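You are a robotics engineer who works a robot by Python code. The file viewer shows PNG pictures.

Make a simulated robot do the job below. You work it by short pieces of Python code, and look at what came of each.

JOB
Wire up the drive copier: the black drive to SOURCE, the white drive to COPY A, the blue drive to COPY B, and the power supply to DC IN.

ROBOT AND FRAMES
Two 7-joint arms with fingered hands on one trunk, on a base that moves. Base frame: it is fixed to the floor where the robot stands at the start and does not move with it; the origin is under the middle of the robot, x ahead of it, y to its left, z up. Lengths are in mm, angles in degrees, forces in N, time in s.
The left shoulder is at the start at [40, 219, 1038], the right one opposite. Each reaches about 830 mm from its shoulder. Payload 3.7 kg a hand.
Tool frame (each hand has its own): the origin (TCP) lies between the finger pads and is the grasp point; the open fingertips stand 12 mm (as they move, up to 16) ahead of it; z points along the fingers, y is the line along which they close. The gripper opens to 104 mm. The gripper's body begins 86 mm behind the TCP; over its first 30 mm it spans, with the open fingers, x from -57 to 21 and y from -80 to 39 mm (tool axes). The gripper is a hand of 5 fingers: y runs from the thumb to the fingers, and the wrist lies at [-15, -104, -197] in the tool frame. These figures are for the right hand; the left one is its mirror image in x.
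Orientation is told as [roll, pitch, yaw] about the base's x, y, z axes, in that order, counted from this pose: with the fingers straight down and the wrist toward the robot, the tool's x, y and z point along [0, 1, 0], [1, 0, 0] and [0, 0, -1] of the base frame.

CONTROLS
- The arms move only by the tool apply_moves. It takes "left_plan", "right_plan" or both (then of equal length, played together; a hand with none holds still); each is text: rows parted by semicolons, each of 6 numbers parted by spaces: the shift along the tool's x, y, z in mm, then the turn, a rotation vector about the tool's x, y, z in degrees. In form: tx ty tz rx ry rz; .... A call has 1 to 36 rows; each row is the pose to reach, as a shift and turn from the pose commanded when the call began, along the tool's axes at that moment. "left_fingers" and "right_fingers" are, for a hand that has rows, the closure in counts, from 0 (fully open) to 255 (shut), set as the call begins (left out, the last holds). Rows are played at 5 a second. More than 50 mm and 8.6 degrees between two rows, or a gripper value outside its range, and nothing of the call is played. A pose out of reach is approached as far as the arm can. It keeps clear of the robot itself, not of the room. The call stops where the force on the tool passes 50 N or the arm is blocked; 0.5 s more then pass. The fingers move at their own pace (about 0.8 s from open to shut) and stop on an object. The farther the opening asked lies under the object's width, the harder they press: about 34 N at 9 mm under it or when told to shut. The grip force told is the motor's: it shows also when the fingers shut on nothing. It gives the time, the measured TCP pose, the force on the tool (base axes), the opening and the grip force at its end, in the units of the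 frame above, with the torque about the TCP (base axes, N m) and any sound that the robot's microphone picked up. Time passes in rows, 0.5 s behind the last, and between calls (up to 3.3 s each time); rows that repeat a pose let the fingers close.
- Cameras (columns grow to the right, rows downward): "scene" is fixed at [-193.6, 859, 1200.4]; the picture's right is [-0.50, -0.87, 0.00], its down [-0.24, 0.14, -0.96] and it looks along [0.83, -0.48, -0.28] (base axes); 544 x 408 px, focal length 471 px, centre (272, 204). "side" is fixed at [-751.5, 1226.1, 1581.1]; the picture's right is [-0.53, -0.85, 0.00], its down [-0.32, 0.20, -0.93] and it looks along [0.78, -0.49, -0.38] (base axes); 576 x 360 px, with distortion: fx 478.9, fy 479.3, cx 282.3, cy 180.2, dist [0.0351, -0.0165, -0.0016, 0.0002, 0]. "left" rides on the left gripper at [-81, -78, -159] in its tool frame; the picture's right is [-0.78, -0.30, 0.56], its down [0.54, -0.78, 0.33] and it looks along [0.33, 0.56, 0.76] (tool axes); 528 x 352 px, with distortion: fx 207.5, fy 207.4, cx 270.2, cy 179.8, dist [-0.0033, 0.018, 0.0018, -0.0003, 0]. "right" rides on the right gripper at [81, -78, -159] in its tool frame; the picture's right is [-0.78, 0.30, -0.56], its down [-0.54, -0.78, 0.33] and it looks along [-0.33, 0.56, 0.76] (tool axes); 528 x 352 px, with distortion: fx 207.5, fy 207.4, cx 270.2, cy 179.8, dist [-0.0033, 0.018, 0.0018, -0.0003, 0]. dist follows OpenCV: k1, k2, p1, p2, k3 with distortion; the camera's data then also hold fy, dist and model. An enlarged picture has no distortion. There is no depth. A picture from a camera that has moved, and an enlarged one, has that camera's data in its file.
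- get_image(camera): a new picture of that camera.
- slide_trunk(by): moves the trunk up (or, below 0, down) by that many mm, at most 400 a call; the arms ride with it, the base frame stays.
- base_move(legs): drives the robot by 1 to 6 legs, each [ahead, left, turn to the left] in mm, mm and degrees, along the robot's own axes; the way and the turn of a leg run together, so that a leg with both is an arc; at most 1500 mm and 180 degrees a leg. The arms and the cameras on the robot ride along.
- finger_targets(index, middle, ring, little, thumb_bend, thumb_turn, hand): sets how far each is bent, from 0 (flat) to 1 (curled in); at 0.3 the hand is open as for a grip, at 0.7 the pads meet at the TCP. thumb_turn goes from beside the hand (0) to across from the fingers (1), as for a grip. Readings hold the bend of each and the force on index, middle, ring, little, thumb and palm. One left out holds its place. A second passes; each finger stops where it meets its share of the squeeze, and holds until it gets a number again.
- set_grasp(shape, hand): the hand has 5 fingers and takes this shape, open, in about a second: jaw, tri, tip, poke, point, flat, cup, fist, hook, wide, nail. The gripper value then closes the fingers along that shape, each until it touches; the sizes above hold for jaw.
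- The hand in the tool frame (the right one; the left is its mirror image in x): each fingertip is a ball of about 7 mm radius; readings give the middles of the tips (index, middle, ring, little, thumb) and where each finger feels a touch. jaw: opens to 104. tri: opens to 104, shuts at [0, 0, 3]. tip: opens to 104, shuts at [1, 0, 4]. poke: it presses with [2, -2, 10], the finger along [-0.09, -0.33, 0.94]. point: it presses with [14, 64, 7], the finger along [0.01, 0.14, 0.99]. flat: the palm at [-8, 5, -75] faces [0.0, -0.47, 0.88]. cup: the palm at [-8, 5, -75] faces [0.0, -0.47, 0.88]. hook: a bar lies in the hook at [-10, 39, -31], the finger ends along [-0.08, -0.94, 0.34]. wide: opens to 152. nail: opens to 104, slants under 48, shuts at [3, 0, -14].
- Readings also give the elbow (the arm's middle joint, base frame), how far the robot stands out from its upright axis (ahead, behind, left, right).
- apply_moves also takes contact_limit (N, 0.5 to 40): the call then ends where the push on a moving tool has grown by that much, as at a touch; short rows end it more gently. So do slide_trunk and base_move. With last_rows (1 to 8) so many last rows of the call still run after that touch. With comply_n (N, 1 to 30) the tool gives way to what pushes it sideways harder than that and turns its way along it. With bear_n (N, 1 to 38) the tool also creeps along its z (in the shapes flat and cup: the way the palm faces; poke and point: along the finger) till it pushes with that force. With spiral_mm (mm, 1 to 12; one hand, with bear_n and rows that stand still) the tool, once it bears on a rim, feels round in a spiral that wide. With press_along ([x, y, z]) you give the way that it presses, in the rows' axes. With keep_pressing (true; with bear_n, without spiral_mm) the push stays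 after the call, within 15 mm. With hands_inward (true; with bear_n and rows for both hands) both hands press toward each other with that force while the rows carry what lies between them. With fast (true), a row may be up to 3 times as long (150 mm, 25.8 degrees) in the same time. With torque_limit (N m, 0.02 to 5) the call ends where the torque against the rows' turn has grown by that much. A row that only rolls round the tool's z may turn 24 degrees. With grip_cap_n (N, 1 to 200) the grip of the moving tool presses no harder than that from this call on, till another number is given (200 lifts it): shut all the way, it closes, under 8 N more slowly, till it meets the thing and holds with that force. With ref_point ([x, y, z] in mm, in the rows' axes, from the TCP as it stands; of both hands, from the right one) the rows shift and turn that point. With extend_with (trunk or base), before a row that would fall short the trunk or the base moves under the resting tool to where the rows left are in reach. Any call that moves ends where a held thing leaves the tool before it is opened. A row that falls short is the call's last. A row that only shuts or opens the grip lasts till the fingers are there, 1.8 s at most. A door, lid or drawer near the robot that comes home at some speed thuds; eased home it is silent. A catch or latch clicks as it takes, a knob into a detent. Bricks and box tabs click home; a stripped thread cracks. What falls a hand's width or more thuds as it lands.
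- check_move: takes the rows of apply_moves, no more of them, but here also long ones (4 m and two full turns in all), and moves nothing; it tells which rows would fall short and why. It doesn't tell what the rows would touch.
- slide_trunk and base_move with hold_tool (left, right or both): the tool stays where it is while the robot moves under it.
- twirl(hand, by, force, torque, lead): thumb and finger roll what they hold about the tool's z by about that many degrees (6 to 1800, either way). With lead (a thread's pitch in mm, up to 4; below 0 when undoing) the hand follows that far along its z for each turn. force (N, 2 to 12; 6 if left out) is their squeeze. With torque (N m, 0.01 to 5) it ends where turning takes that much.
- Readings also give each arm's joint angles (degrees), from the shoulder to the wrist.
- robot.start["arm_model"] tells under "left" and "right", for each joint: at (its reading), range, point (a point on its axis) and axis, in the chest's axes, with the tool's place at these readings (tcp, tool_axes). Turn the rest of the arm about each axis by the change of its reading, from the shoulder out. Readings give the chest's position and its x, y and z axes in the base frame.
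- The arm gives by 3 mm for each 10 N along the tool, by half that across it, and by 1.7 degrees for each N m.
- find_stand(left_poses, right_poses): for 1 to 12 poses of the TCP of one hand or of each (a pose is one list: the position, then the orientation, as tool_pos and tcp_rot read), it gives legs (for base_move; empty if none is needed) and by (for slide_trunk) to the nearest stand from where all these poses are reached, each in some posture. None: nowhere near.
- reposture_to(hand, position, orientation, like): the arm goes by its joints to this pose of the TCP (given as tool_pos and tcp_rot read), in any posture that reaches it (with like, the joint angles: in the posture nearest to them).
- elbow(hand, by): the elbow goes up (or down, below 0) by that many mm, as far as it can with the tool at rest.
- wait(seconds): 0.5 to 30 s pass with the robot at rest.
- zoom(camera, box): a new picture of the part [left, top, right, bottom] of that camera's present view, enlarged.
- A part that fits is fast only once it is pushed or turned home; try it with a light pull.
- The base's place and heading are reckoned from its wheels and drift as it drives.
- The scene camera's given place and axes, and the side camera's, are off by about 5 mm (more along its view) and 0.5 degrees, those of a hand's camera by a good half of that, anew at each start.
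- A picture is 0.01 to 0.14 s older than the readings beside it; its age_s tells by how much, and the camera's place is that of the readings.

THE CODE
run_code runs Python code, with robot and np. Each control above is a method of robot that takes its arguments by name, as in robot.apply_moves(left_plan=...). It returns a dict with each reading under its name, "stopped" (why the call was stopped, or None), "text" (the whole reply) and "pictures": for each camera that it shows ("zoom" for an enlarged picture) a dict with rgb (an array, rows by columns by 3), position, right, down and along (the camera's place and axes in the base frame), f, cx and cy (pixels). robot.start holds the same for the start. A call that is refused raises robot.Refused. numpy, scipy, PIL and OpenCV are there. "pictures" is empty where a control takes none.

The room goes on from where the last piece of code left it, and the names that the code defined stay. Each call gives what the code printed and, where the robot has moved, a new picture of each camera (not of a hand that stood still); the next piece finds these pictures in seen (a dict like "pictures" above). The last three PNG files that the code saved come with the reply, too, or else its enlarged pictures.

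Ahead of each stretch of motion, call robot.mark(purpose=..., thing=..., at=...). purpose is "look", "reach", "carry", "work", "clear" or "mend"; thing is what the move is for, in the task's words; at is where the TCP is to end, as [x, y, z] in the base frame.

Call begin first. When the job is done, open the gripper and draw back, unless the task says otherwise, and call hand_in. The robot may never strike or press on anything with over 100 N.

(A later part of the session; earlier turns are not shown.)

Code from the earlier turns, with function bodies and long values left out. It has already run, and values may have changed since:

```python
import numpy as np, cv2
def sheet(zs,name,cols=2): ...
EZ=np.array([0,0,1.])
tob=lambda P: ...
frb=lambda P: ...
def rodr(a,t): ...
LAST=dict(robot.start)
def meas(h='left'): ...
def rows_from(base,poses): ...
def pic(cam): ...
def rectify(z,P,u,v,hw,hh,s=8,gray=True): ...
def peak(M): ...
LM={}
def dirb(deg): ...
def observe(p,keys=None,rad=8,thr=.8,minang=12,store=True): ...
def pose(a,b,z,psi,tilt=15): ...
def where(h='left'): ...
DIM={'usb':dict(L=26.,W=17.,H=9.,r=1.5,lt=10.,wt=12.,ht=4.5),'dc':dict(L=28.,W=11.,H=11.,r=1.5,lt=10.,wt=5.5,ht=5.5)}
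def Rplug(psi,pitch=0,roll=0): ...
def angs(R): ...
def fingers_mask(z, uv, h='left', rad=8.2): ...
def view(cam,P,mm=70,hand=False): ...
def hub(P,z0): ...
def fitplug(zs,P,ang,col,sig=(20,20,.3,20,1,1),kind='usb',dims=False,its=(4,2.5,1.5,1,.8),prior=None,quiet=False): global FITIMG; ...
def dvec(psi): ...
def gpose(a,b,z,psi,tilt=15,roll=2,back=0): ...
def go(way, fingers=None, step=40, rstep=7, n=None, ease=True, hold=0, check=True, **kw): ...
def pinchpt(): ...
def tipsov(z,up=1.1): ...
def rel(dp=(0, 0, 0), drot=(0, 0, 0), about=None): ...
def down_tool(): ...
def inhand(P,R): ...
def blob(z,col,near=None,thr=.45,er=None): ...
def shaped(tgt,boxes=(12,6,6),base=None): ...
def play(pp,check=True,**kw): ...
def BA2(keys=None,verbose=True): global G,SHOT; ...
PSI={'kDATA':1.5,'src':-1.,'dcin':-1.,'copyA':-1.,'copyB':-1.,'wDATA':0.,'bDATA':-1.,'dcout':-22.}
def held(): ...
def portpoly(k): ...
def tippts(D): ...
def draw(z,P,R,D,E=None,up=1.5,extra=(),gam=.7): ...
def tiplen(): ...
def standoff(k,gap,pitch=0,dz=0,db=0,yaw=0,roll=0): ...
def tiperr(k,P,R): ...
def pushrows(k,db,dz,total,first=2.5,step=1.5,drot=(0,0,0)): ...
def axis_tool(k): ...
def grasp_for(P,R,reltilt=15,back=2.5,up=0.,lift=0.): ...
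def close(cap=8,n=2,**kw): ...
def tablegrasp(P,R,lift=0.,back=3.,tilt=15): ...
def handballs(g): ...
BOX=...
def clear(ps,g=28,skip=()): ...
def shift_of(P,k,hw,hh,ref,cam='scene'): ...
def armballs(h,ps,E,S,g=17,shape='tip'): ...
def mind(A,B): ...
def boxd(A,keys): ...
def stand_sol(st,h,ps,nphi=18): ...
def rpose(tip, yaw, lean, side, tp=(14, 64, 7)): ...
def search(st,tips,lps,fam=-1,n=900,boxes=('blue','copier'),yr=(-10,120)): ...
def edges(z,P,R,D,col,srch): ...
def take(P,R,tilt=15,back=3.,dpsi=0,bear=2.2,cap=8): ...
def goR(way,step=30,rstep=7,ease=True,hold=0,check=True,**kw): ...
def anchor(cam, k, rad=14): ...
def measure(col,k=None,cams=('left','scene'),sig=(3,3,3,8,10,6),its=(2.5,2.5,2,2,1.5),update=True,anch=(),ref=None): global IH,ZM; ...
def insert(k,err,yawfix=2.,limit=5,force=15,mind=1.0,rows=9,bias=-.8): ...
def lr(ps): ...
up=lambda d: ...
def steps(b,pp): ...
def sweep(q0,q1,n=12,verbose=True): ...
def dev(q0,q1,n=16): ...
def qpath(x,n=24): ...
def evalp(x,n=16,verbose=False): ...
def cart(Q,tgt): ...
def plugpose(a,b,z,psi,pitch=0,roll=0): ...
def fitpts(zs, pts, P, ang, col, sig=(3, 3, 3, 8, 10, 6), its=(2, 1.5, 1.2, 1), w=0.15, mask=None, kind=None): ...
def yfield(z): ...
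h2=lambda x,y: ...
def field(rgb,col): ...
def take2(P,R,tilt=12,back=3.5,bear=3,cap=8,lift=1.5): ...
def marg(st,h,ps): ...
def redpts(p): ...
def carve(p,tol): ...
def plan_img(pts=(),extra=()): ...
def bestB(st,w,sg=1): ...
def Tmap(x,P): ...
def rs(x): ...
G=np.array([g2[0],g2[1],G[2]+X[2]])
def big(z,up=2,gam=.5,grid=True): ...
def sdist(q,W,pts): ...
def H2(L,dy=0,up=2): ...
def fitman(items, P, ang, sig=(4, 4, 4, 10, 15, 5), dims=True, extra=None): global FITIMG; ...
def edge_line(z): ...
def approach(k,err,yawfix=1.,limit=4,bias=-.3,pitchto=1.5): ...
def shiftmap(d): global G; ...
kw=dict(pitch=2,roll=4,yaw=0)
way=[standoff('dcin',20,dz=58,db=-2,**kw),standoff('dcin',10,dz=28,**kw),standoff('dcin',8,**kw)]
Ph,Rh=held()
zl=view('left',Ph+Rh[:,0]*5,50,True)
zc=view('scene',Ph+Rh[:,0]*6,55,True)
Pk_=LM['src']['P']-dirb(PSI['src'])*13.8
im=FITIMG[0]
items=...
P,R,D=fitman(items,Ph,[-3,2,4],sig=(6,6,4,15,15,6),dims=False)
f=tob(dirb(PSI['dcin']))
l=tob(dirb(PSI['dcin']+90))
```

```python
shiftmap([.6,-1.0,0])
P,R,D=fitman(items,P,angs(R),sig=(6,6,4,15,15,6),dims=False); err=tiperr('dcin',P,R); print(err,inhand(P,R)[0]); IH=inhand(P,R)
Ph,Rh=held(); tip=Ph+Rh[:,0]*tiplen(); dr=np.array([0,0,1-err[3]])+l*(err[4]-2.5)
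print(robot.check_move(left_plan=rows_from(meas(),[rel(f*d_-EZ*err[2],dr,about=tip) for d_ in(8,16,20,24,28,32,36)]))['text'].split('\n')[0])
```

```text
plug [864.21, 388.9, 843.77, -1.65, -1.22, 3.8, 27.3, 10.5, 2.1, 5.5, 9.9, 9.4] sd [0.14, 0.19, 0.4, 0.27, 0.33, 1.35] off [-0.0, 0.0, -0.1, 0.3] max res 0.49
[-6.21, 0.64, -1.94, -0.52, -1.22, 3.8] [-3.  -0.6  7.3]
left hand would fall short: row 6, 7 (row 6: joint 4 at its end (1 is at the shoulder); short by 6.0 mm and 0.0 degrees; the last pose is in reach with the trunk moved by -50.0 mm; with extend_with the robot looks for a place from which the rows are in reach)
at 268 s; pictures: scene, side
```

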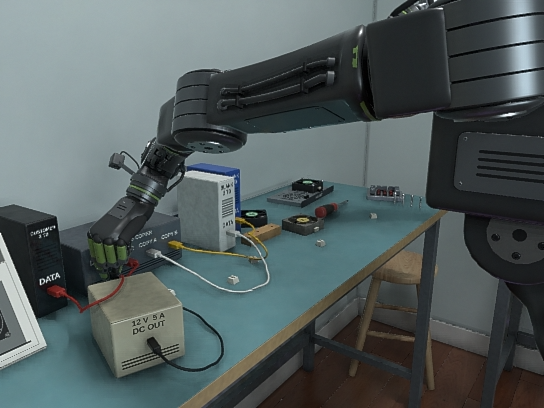

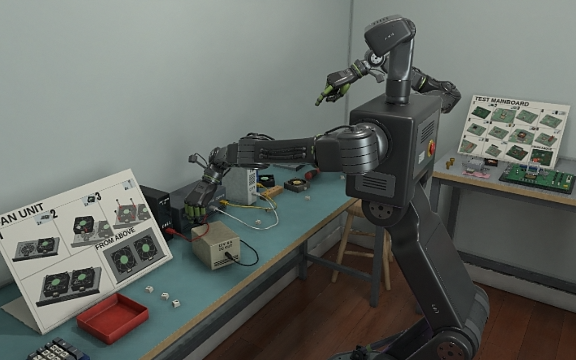

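```python
r=approach('dcin',[-6.2,.64,-1.94,-.5,-1.2],yawfix=1.,limit=4,bias=0,pitchto=2.5); print(pinchpt())
Ph,Rh=held(); print(tiperr('dcin',Ph,Rh))
zl=view('left',Ph+Rh[:,0]*0,50,True); zc=view('scene',Ph-Rh[:,0]*5,45,True)
sheet([draw(z,Ph,Rh,DIM['dc'],None,2,gam=.5) for z in (zl,zc)],'a.png',1)
```

```text
t 271.0 stopped stopped in row 10 (left hand): the force on the tool changed by as much as was asked; the commanded pose now lies on the row's line, as far along as the tool got | a b z psi tilt roll [868.9 386.2 853.    4.3  10.9   0.1] F [-0.6  0.1 -0.3] T [-0.02, -0.0, 0.0]
  gap 3.3 grip 13.5 [12.5, 0.0, 0.0, 0.0, 12.9, 0.0] tips [-0.9, 8.1, 3.8] [0.1, -10.8, 2.6] q [78.4, -1.2, -109.3, 33.9, -115.5, 87.5, -41.9] elbow [ 581.2  415.2 1142.5]
  >> ["left joints allow a turn about the tool's z of: [150.0, 0.0]", "stopped in row 10 (left hand): the force on the tool changed by as much as was asked; the commanded pose now lies on the row's line, as far along as the tool got"]
by travel: depth 2.9 left -1.6 up 2.1 [0.1, 0.3, 0.1]
(array([869.9, 394.4, 849.5]), array([870.1, 375.5, 850.4]))
[2.85, -1.61, 2.09, 0.76, 2.2, 3.68]
at 271 s; pictures: scene, left, side, a.png
```

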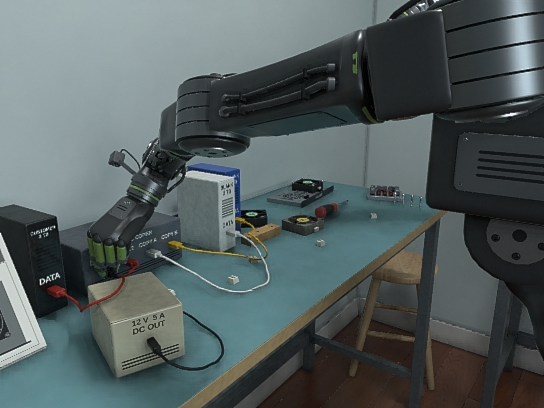

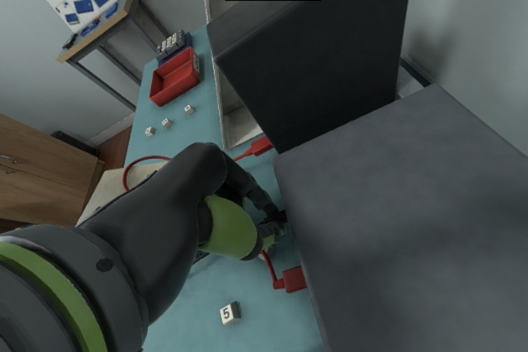

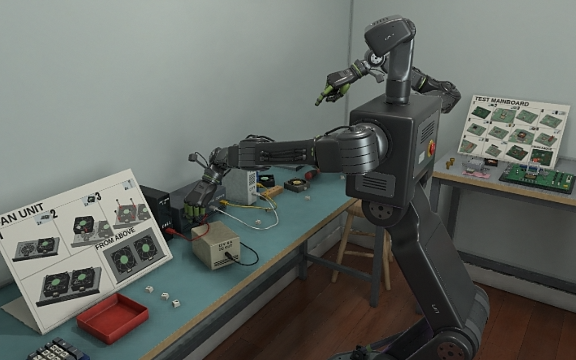

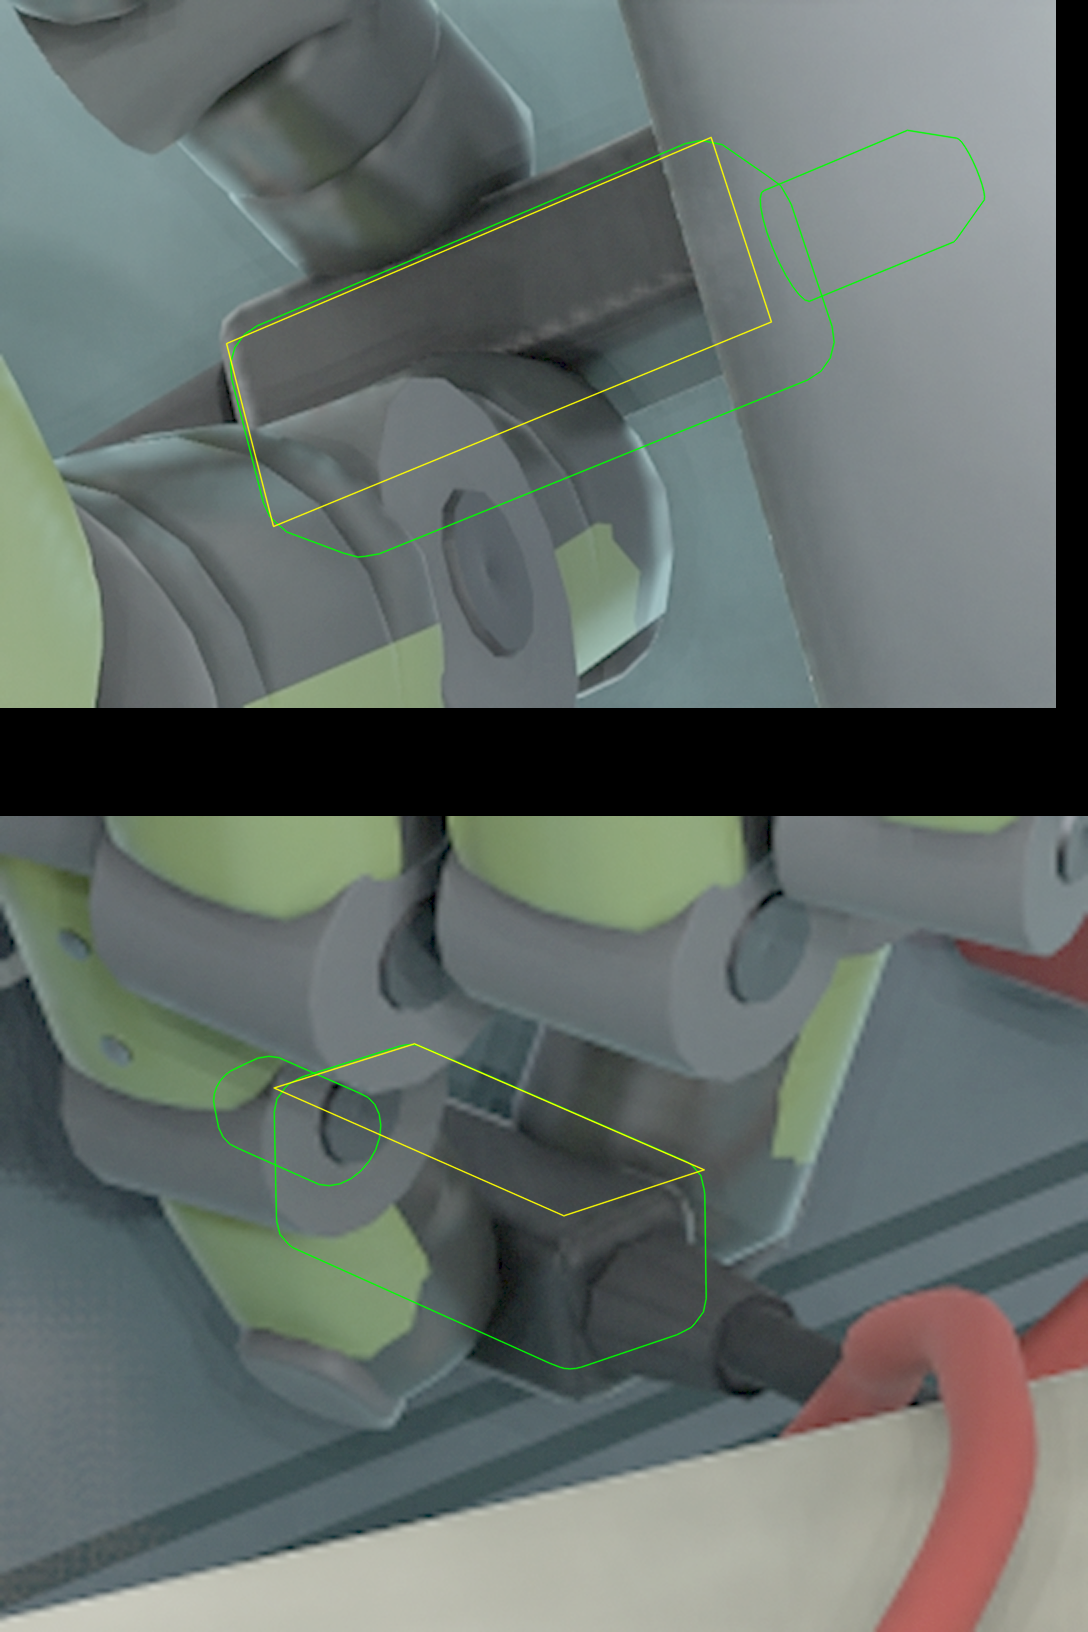

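```python
items=[(zl,.01,{'body':H2([(540,173),(600,148),(648,128),(628,415),(720,376),(300,279),(240,303),(221,326),(224,358)])}),
 (zc,.5,{'body':H2([(448,1101),(480,1114),(512,1126),(472,1358),(520,1379),(568,1399),(590,1399),(630,1380),(695,1235),(688,1205)],816),'rel':H2([(758,1345)],816)})]
P,R,D=fitman(items,Ph,angs(Rh),sig=(6,6,4,15,15,6),dims=False); err=tiperr('dcin',P,R); print(err,inhand(P,R)[0],tob(P-LM['dcin']['P'])); sheet(FITIMG,'a.png')
print(observe(pic('left'),['key5'],store=False))
print(robot.check_move(left_plan=rows_from(meas(),[rel(f*d_) for d_ in(8,12,15,18,21,24)]))['text'].split('\n')[0])
```

```text
plug [872.58, 388.04, 845.12, 0.87, 0.77, 3.97, 27.3, 10.5, 2.1, 5.5, 9.9, 9.4] sd [0.21, 0.2, 0.43, 0.37, 0.37, 1.5] off [0.0, -0.0, 0.8, -0.1] max res 0.36
[2.16, 0.95, 0.21, 2.0, 0.77, 3.97] [-2.2  1.5  8.5] [-20.9   0.6  -0.1]
{'key5': (0.95, np.float64(-1.2), np.float64(0.8))}
left hand would fall short: row 5, 6 (row 5: joint 4 at its end (1 is at the shoulder); short by 5.0 mm and 0.0 degrees; the last pose is in reach with the trunk moved by -50.0 mm; with extend_with the robot looks for a place from which the rows are in reach)
at 271 s; pictures: scene, side, a.png
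```

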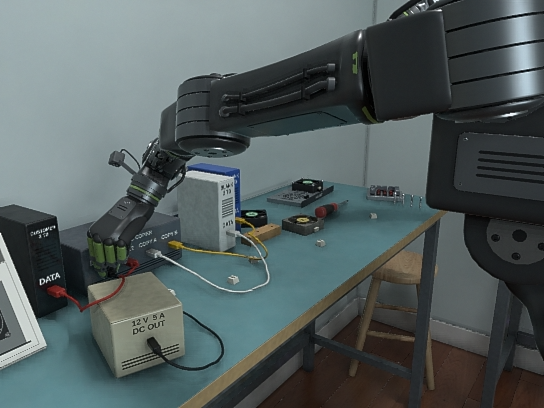

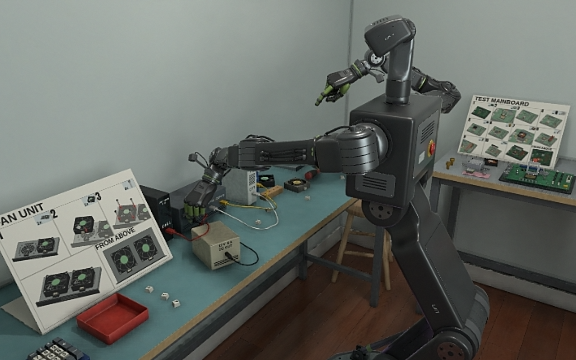

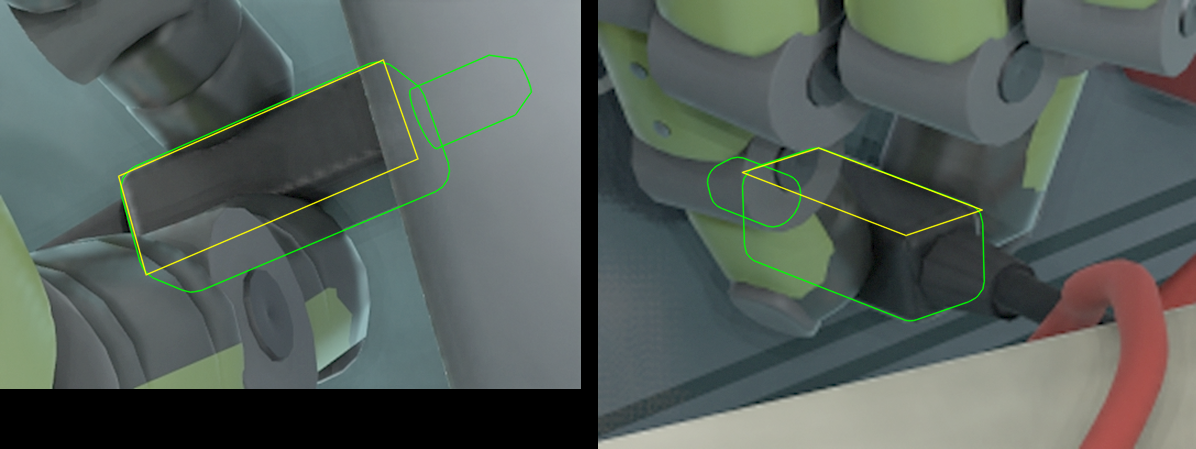

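```python
IH=inhand(P,R); p0=meas()[0]
r=play([rel(-EZ*.3)]*9,check=False,bear_n=12,press_along=axis_tool('dcin'),grip_cap_n=17,left_fingers=255); d=tob(meas()[0]-p0); print('moved',d@f,d@l,d[2])
Ph,Rh=held(); print(tiperr('dcin',Ph,Rh))
zl=view('left',Ph-Rh[:,0]*5,50,True); zc=view('scene',Ph-Rh[:,0]*8,45,True)
Pn=LM['dcin']['P']-dirb(PSI['dcin'])*13.65
sheet([draw(z,Pn,Rplug(PSI['dcin']),DIM['dc'],None,1.1,gam=.5) for z in (zl,zc)],'a.png')
```

```text
t 273.4 stopped None | a b z psi tilt roll [874.6 388.2 851.5   4.4  10.8   0.2] F [-7.8  0.4  1. ] T [0.01, 0.04, 0.02]
  gap 1.9 grip 17.0 [18.0, 0.0, 0.0, 0.1, 17.3, 0.1] tips [-0.9, 8.1, 3.8] [1.2, -9.4, 3.0] q [77.3, -4.6, -109.2, 26.1, -115.3, 86.1, -46.0] elbow [ 578.3  397.1 1137.5]
  >> ["left joints allow a turn about the tool's z of: [150.0, 0.0]"]
moved 5.636658964016042 2.097158964737198 -1.5
[7.78, 3.11, -1.34, 2.09, 0.66, 4.06]
at 273 s; pictures: scene, left, side, a.png
```

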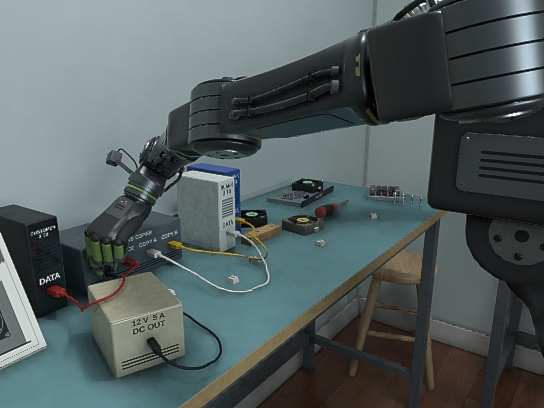

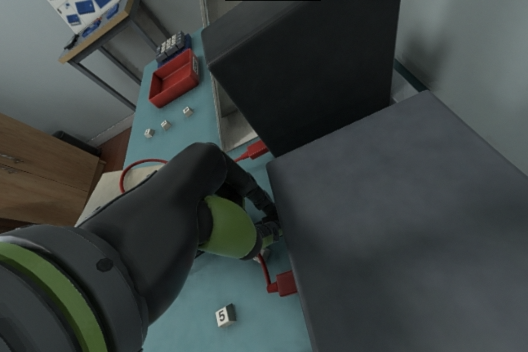

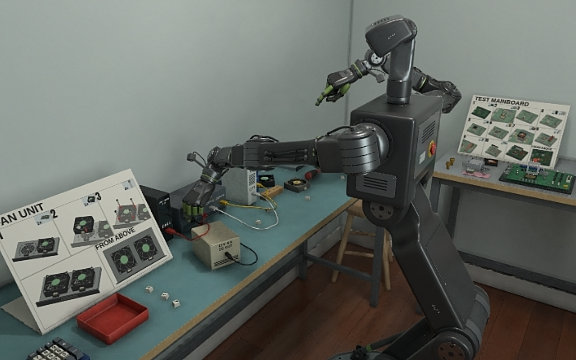

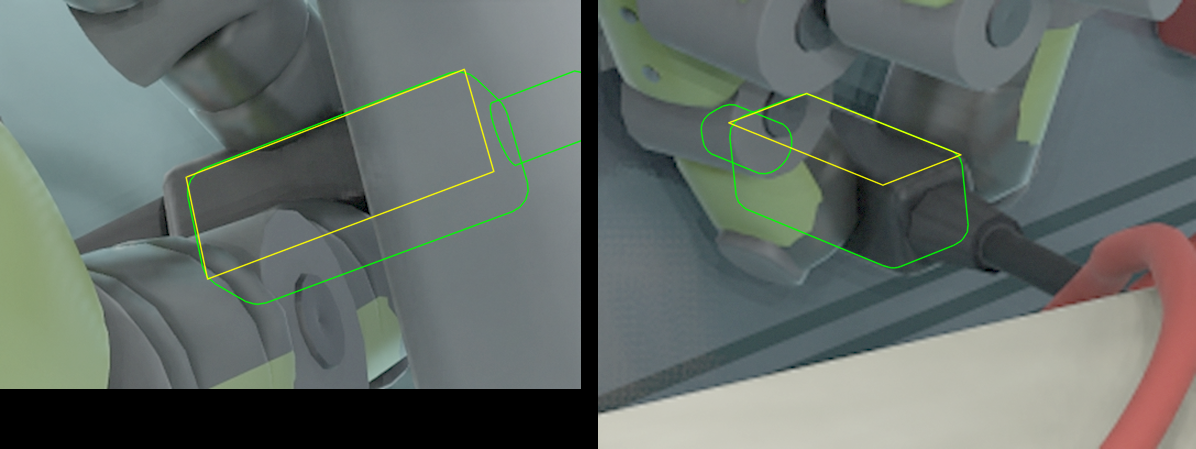

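```python
print(r['text'].split('\n')[-3:], [l for l in r['text'].split('\n') if 'mean' in l or 'chest pos' in l])
print(robot.check_move(left_plan=rows_from(meas(),[rel(f*d_) for d_ in(2,4,6,8,10,12,14)]))['text'].split('\n')[0])
print(robot.check_move(left_plan=rows_from(meas(),[rel(f*d_,-l*2.5) for d_ in(2,4,6,8,10,12,14,16,18,20)]))['text'].split('\n')[0])
```

```text
['stands out: [655.0, 309.0, 275.0, 600.0]', 'chest position: [138.0, 283.4, 1210.4]', 'chest axes: [[0.8971, 0.4419, -0.0001], [-0.4419, 0.8971, 0.0017], [0.0009, -0.0015, 1.0]]'] ['left_mean force: [-8.07, -2.49, 0.97]', 'right_mean force: [-0.03, 0.08, 0.05]', 'chest position: [138.0, 283.4, 1210.4]']
left hand would fall short: row 6, 7 (row 6: the arm is stretched; short by 4.0 mm and 0.0 degrees; the last pose is in reach with the trunk moved by -50.0 mm; with extend_with the robot looks for a place from which the rows are in reach)
left hand would fall short: row 10 (row 10: the arm is stretched; short by 4.0 mm and 0.0 degrees; the last pose is in reach with the trunk moved by -50.0 mm; with extend_with the robot looks for a place from which the rows are in reach)
at 273 s; pictures: scene, side
```

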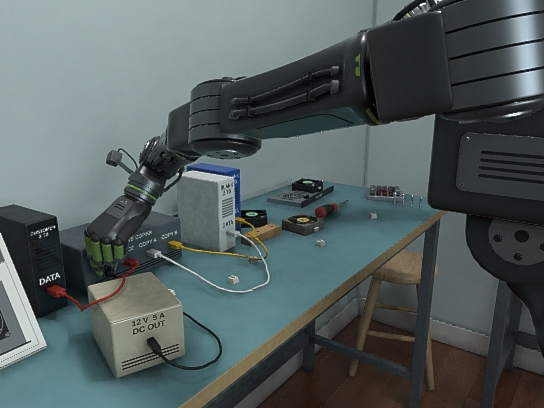

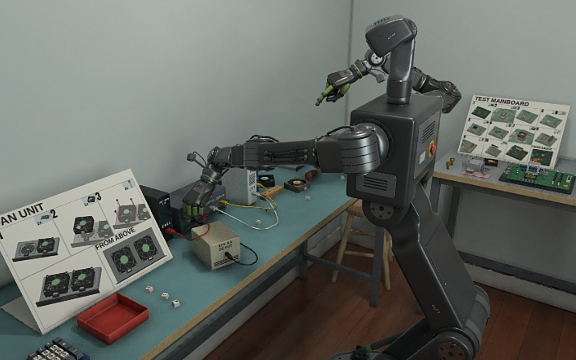

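```python
p0=meas()[0]
r=play([rel(-l*.6,-l*1.)]+[rel(-l*.8,-l*1.5)]*7,check=False,bear_n=15,press_along=axis_tool('dcin'),grip_cap_n=19,left_fingers=255); d=tob(meas()[0]-p0); print('moved',d@f,d@l,d[2])
Ph,Rh=held()
zl=view('left',Ph-Rh[:,0]*5,50,True); zc=view('scene',Ph-Rh[:,0]*8,45,True)
sheet([draw(z,Pn,Rplug(PSI['dcin']),DIM['dc'],None,1.1,gam=.5) for z in (zl,zc)],'a.png')
```

```text
t 275.2 stopped None | a b z psi tilt roll [877.6 386.9 850.8   4.9  12.1   0.1] F [-14.1   0.8   1.8] T [-0.02, 0.05, 0.02]
  gap 1.9 grip 19.2 [18.7, 0.1, 0.1, 0.1, 17.9, 0.0] tips [-0.9, 8.1, 3.8] [1.2, -9.4, 3.0] q [77.0, -5.2, -109.4, 24.9, -115.6, 85.2, -45.3] elbow [ 575.9  390.  1134.4]
  >> ["left joints allow a turn about the tool's z of: [150.0, 0.0]", 'heard: snap']
moved 3.0472449253638167 -1.2666090023542846 -0.7000000000000455
at 275 s; pictures: scene, side, a.png
```

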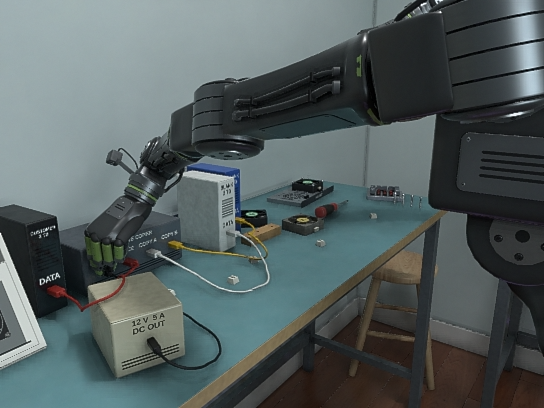

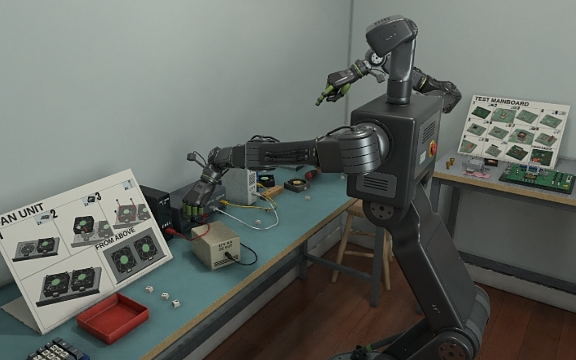

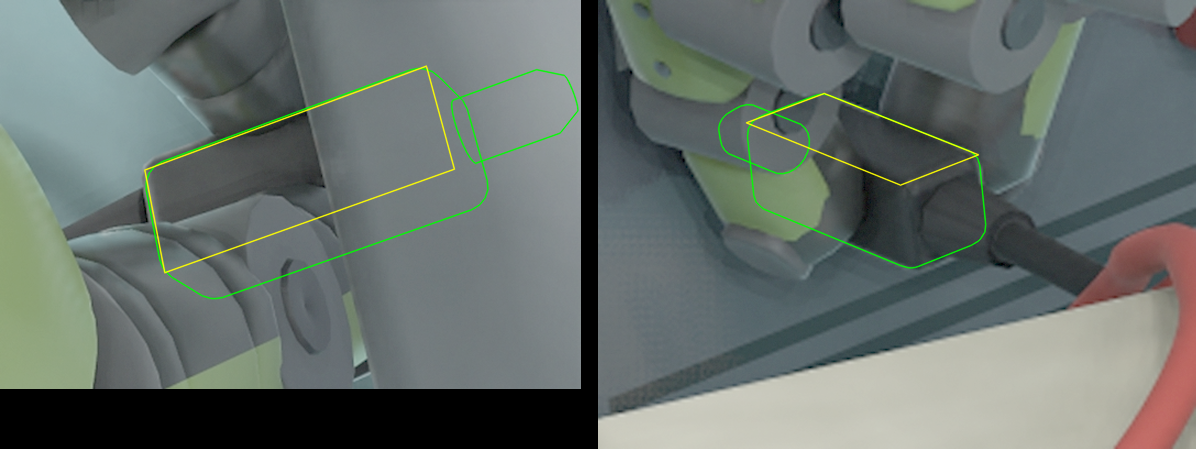

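```python
end=pose(640,370,1050,-5,12)
robot.mark(purpose='clear',thing='the power plug in DC IN',at=[float(v) for v in end[0]])
pp=[rel(-f*3),rel(-f*6),rel(-f*9),rel(-f*11+EZ*2),rel(-f*13+EZ*12),rel(-f*17+EZ*32),rel(-f*25+EZ*58),rel(-f*38+EZ*86)]
r=play(pp,left_fingers=200)
r=go([pose(750,380,1000,0,12),end],fingers=0,step=32,grip_cap_n=200)
ims=[]
for k in('kDATA','src','dcin','copyA','copyB','wDATA','bDATA','dcout'):
    Pp=LM[k]['P']-dirb(PSI[k])*8
    z=view('left',Pp,70) if k in('kDATA','src','dcin','copyA','copyB') else view('right',Pp,70) if k in('wDATA','bDATA') else view('scene',Pp,70)
    if z is None: z=view('scene',Pp,70)
    ims.append({'rgb':np.clip(255*(z['rgb']/255.)**.65,0,255).astype(np.uint8)})
sheet(ims,'a.png')
```

```text
t 277.3 stopped None | a b z psi tilt roll [845.  388.1 938.9   4.6  12.6  -0.1] F [ 1.1 -0.7  0.3] T [0.02, 0.01, -0.03]
  gap 23.2 grip 0.0 [0.0, 0.0, 0.0, 0.0, 0.0, 0.0] tips [-0.2, 19.4, 4.6] [0.1, -20.6, 3.0] q [88.1, 10.1, -103.8, 60.0, -115.6, 100.0, -33.3] elbow [ 584.9  475.1 1192.4]
  >> ["left joints allow a turn about the tool's z of: [130.0, -40.0]"]
t 279.5 stopped None | a b z psi tilt roll [ 639.   370.8 1049.9   -4.7   12.3   -0.2] F [ 0.8 -0.1 -0.7] T [0.0, 0.0, -0.01]
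  gap 96.9 grip 0.1 [0.1, 0.0, 0.0, 0.0, 0.0, 0.0] tips [0.0, 57.9, 2.1] [-0.1, -59.7, -0.1] q [120.4, 22.1, -116.2, 120.2, -86.8, 100.5, -3.9] elbow [ 529.9  543.  1355.4]
  >> ["left joints allow a turn about the tool's z of: [130.0, -210.0]"]
at 281 s; pictures: scene, left, side, a.png
```

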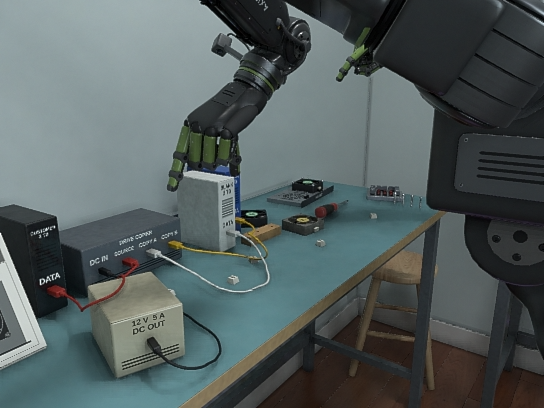

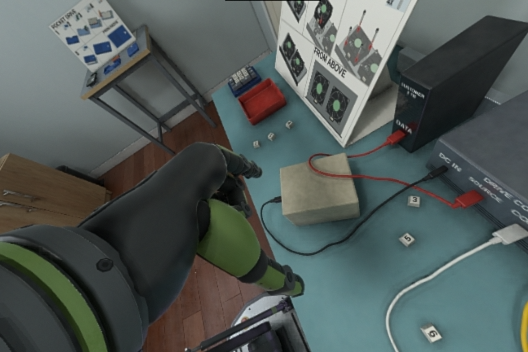

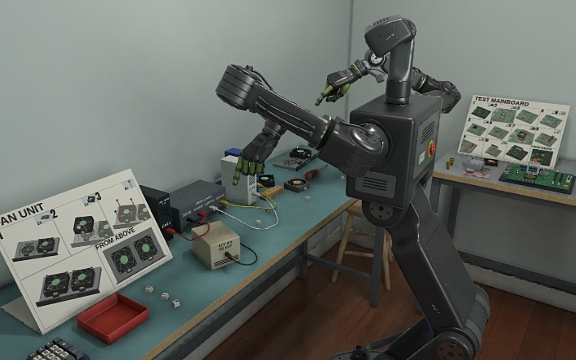

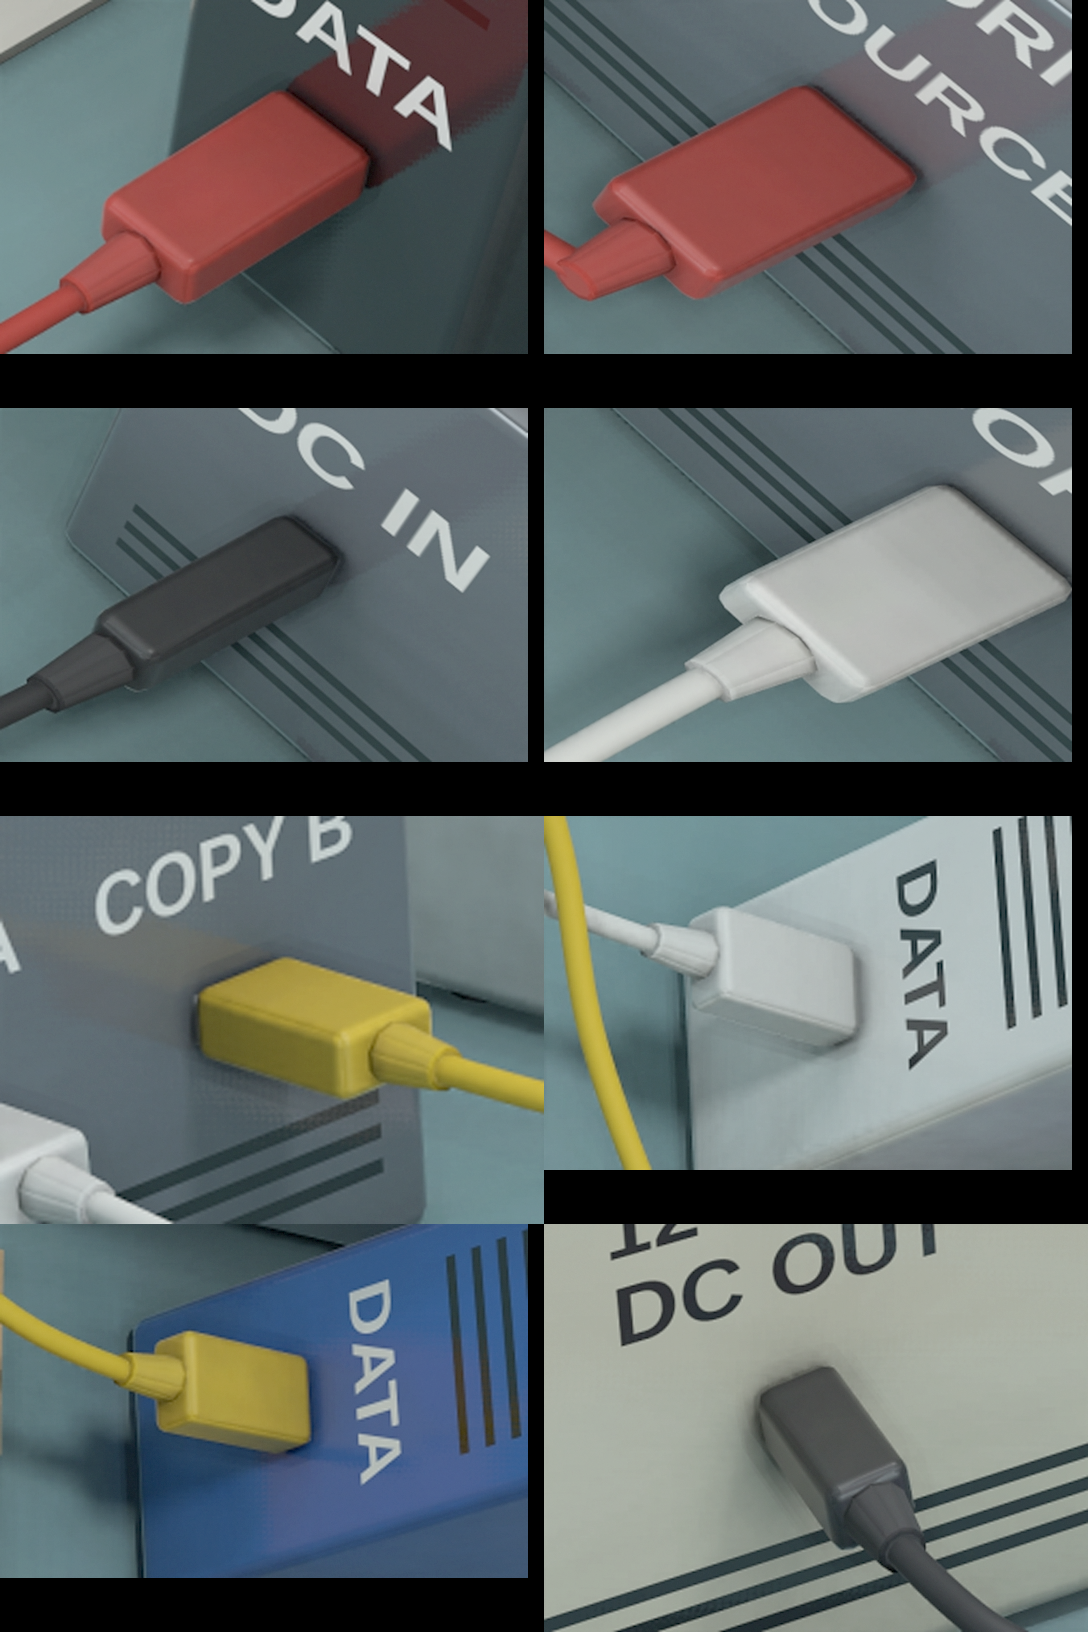

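```python
def keypose(k,cam):
    L=LM[k]; z=view(cam,L['P'],70)
    if z is None: return None
    best=None
    for ang in range(-45,46,3):
        Rz=rodr(EZ,np.radians(ang)); b=rectify(z,L['P'],Rz@L['u'],Rz@L['v'],L['hw']+14,L['hh']+14)
        i,j,m=peak(cv2.matchTemplate(b,L['ref'],cv2.TM_CCOEFF_NORMED))
        if best is None or m>best[0]: best=(round(float(m),2),ang,round(float(np.hypot(i,j)/8),1))
    return best
for k,cams in (('key6',('left','right')),('key2',('right',)),('key3',('left','right')),('key5',('left','right')),('key9',('right',)),('key8',('scene',))):
    print(k,[(c,keypose(k,c)) for c in cams])
print(observe(pic('scene'),['h4','fanU'],store=False))
s0=robot.start['pictures']['scene']['rgb']; s1=pic('scene')['rgb']; d0=robot.start['pictures']['side']['rgb']; d1=pic('side')['rgb']
up=lambda a:{'rgb':cv2.resize(a,None,fx=1.4,fy=1.4,interpolation=cv2.INTER_CUBIC)}
sheet([up(s0[150:,:470]),up(s1[150:,:470]),up(d0[110:,:470]),up(d1[110:,:470])],'a.png')
sheet([view('right',frb([790,200,820]),480)],'b.png',1)
```

```text
key6 [('left', (0.89, 18, 2.2)), ('right', (0.9, 21, 3.2))]
key2 [('right', (0.92, 0, 7.6))]
key3 [('left', (0.95, 0, 1.6)), ('right', (0.97, 0, 0.9))]
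key5 [('left', (0.95, 0, 1.6)), ('right', (0.98, 0, 0.6))]
key9 [('right', (0.97, 0, 0.6))]
key8 [('scene', (0.95, 0, 0.2))]
{'h4': (0.97, np.float64(-0.2), np.float64(0.1)), 'fanU': (0.91, np.float64(1.7), np.float64(-1.5))}
at 289 s; pictures: a.png, b.png
```

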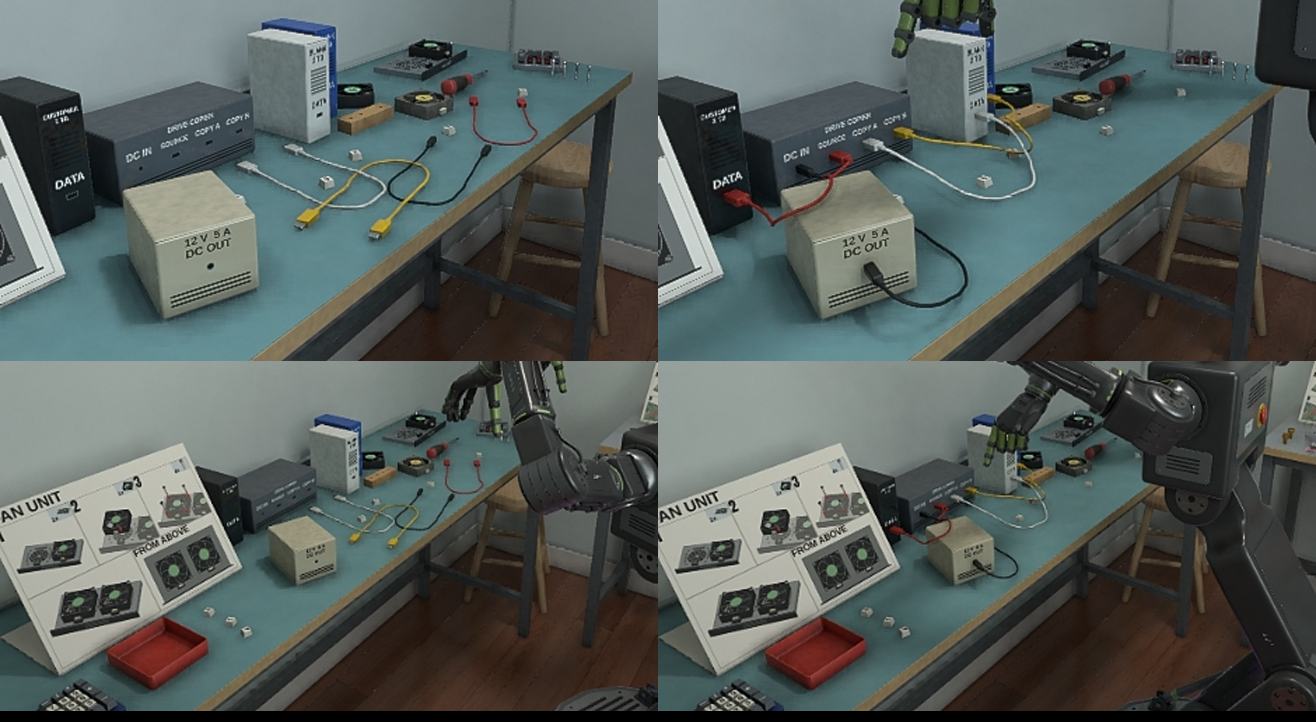

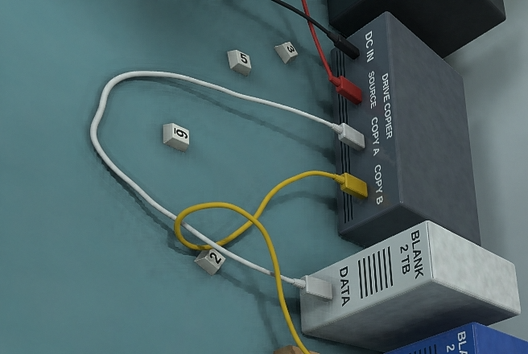

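Request:
hand_in()

```text
Handed in.
```

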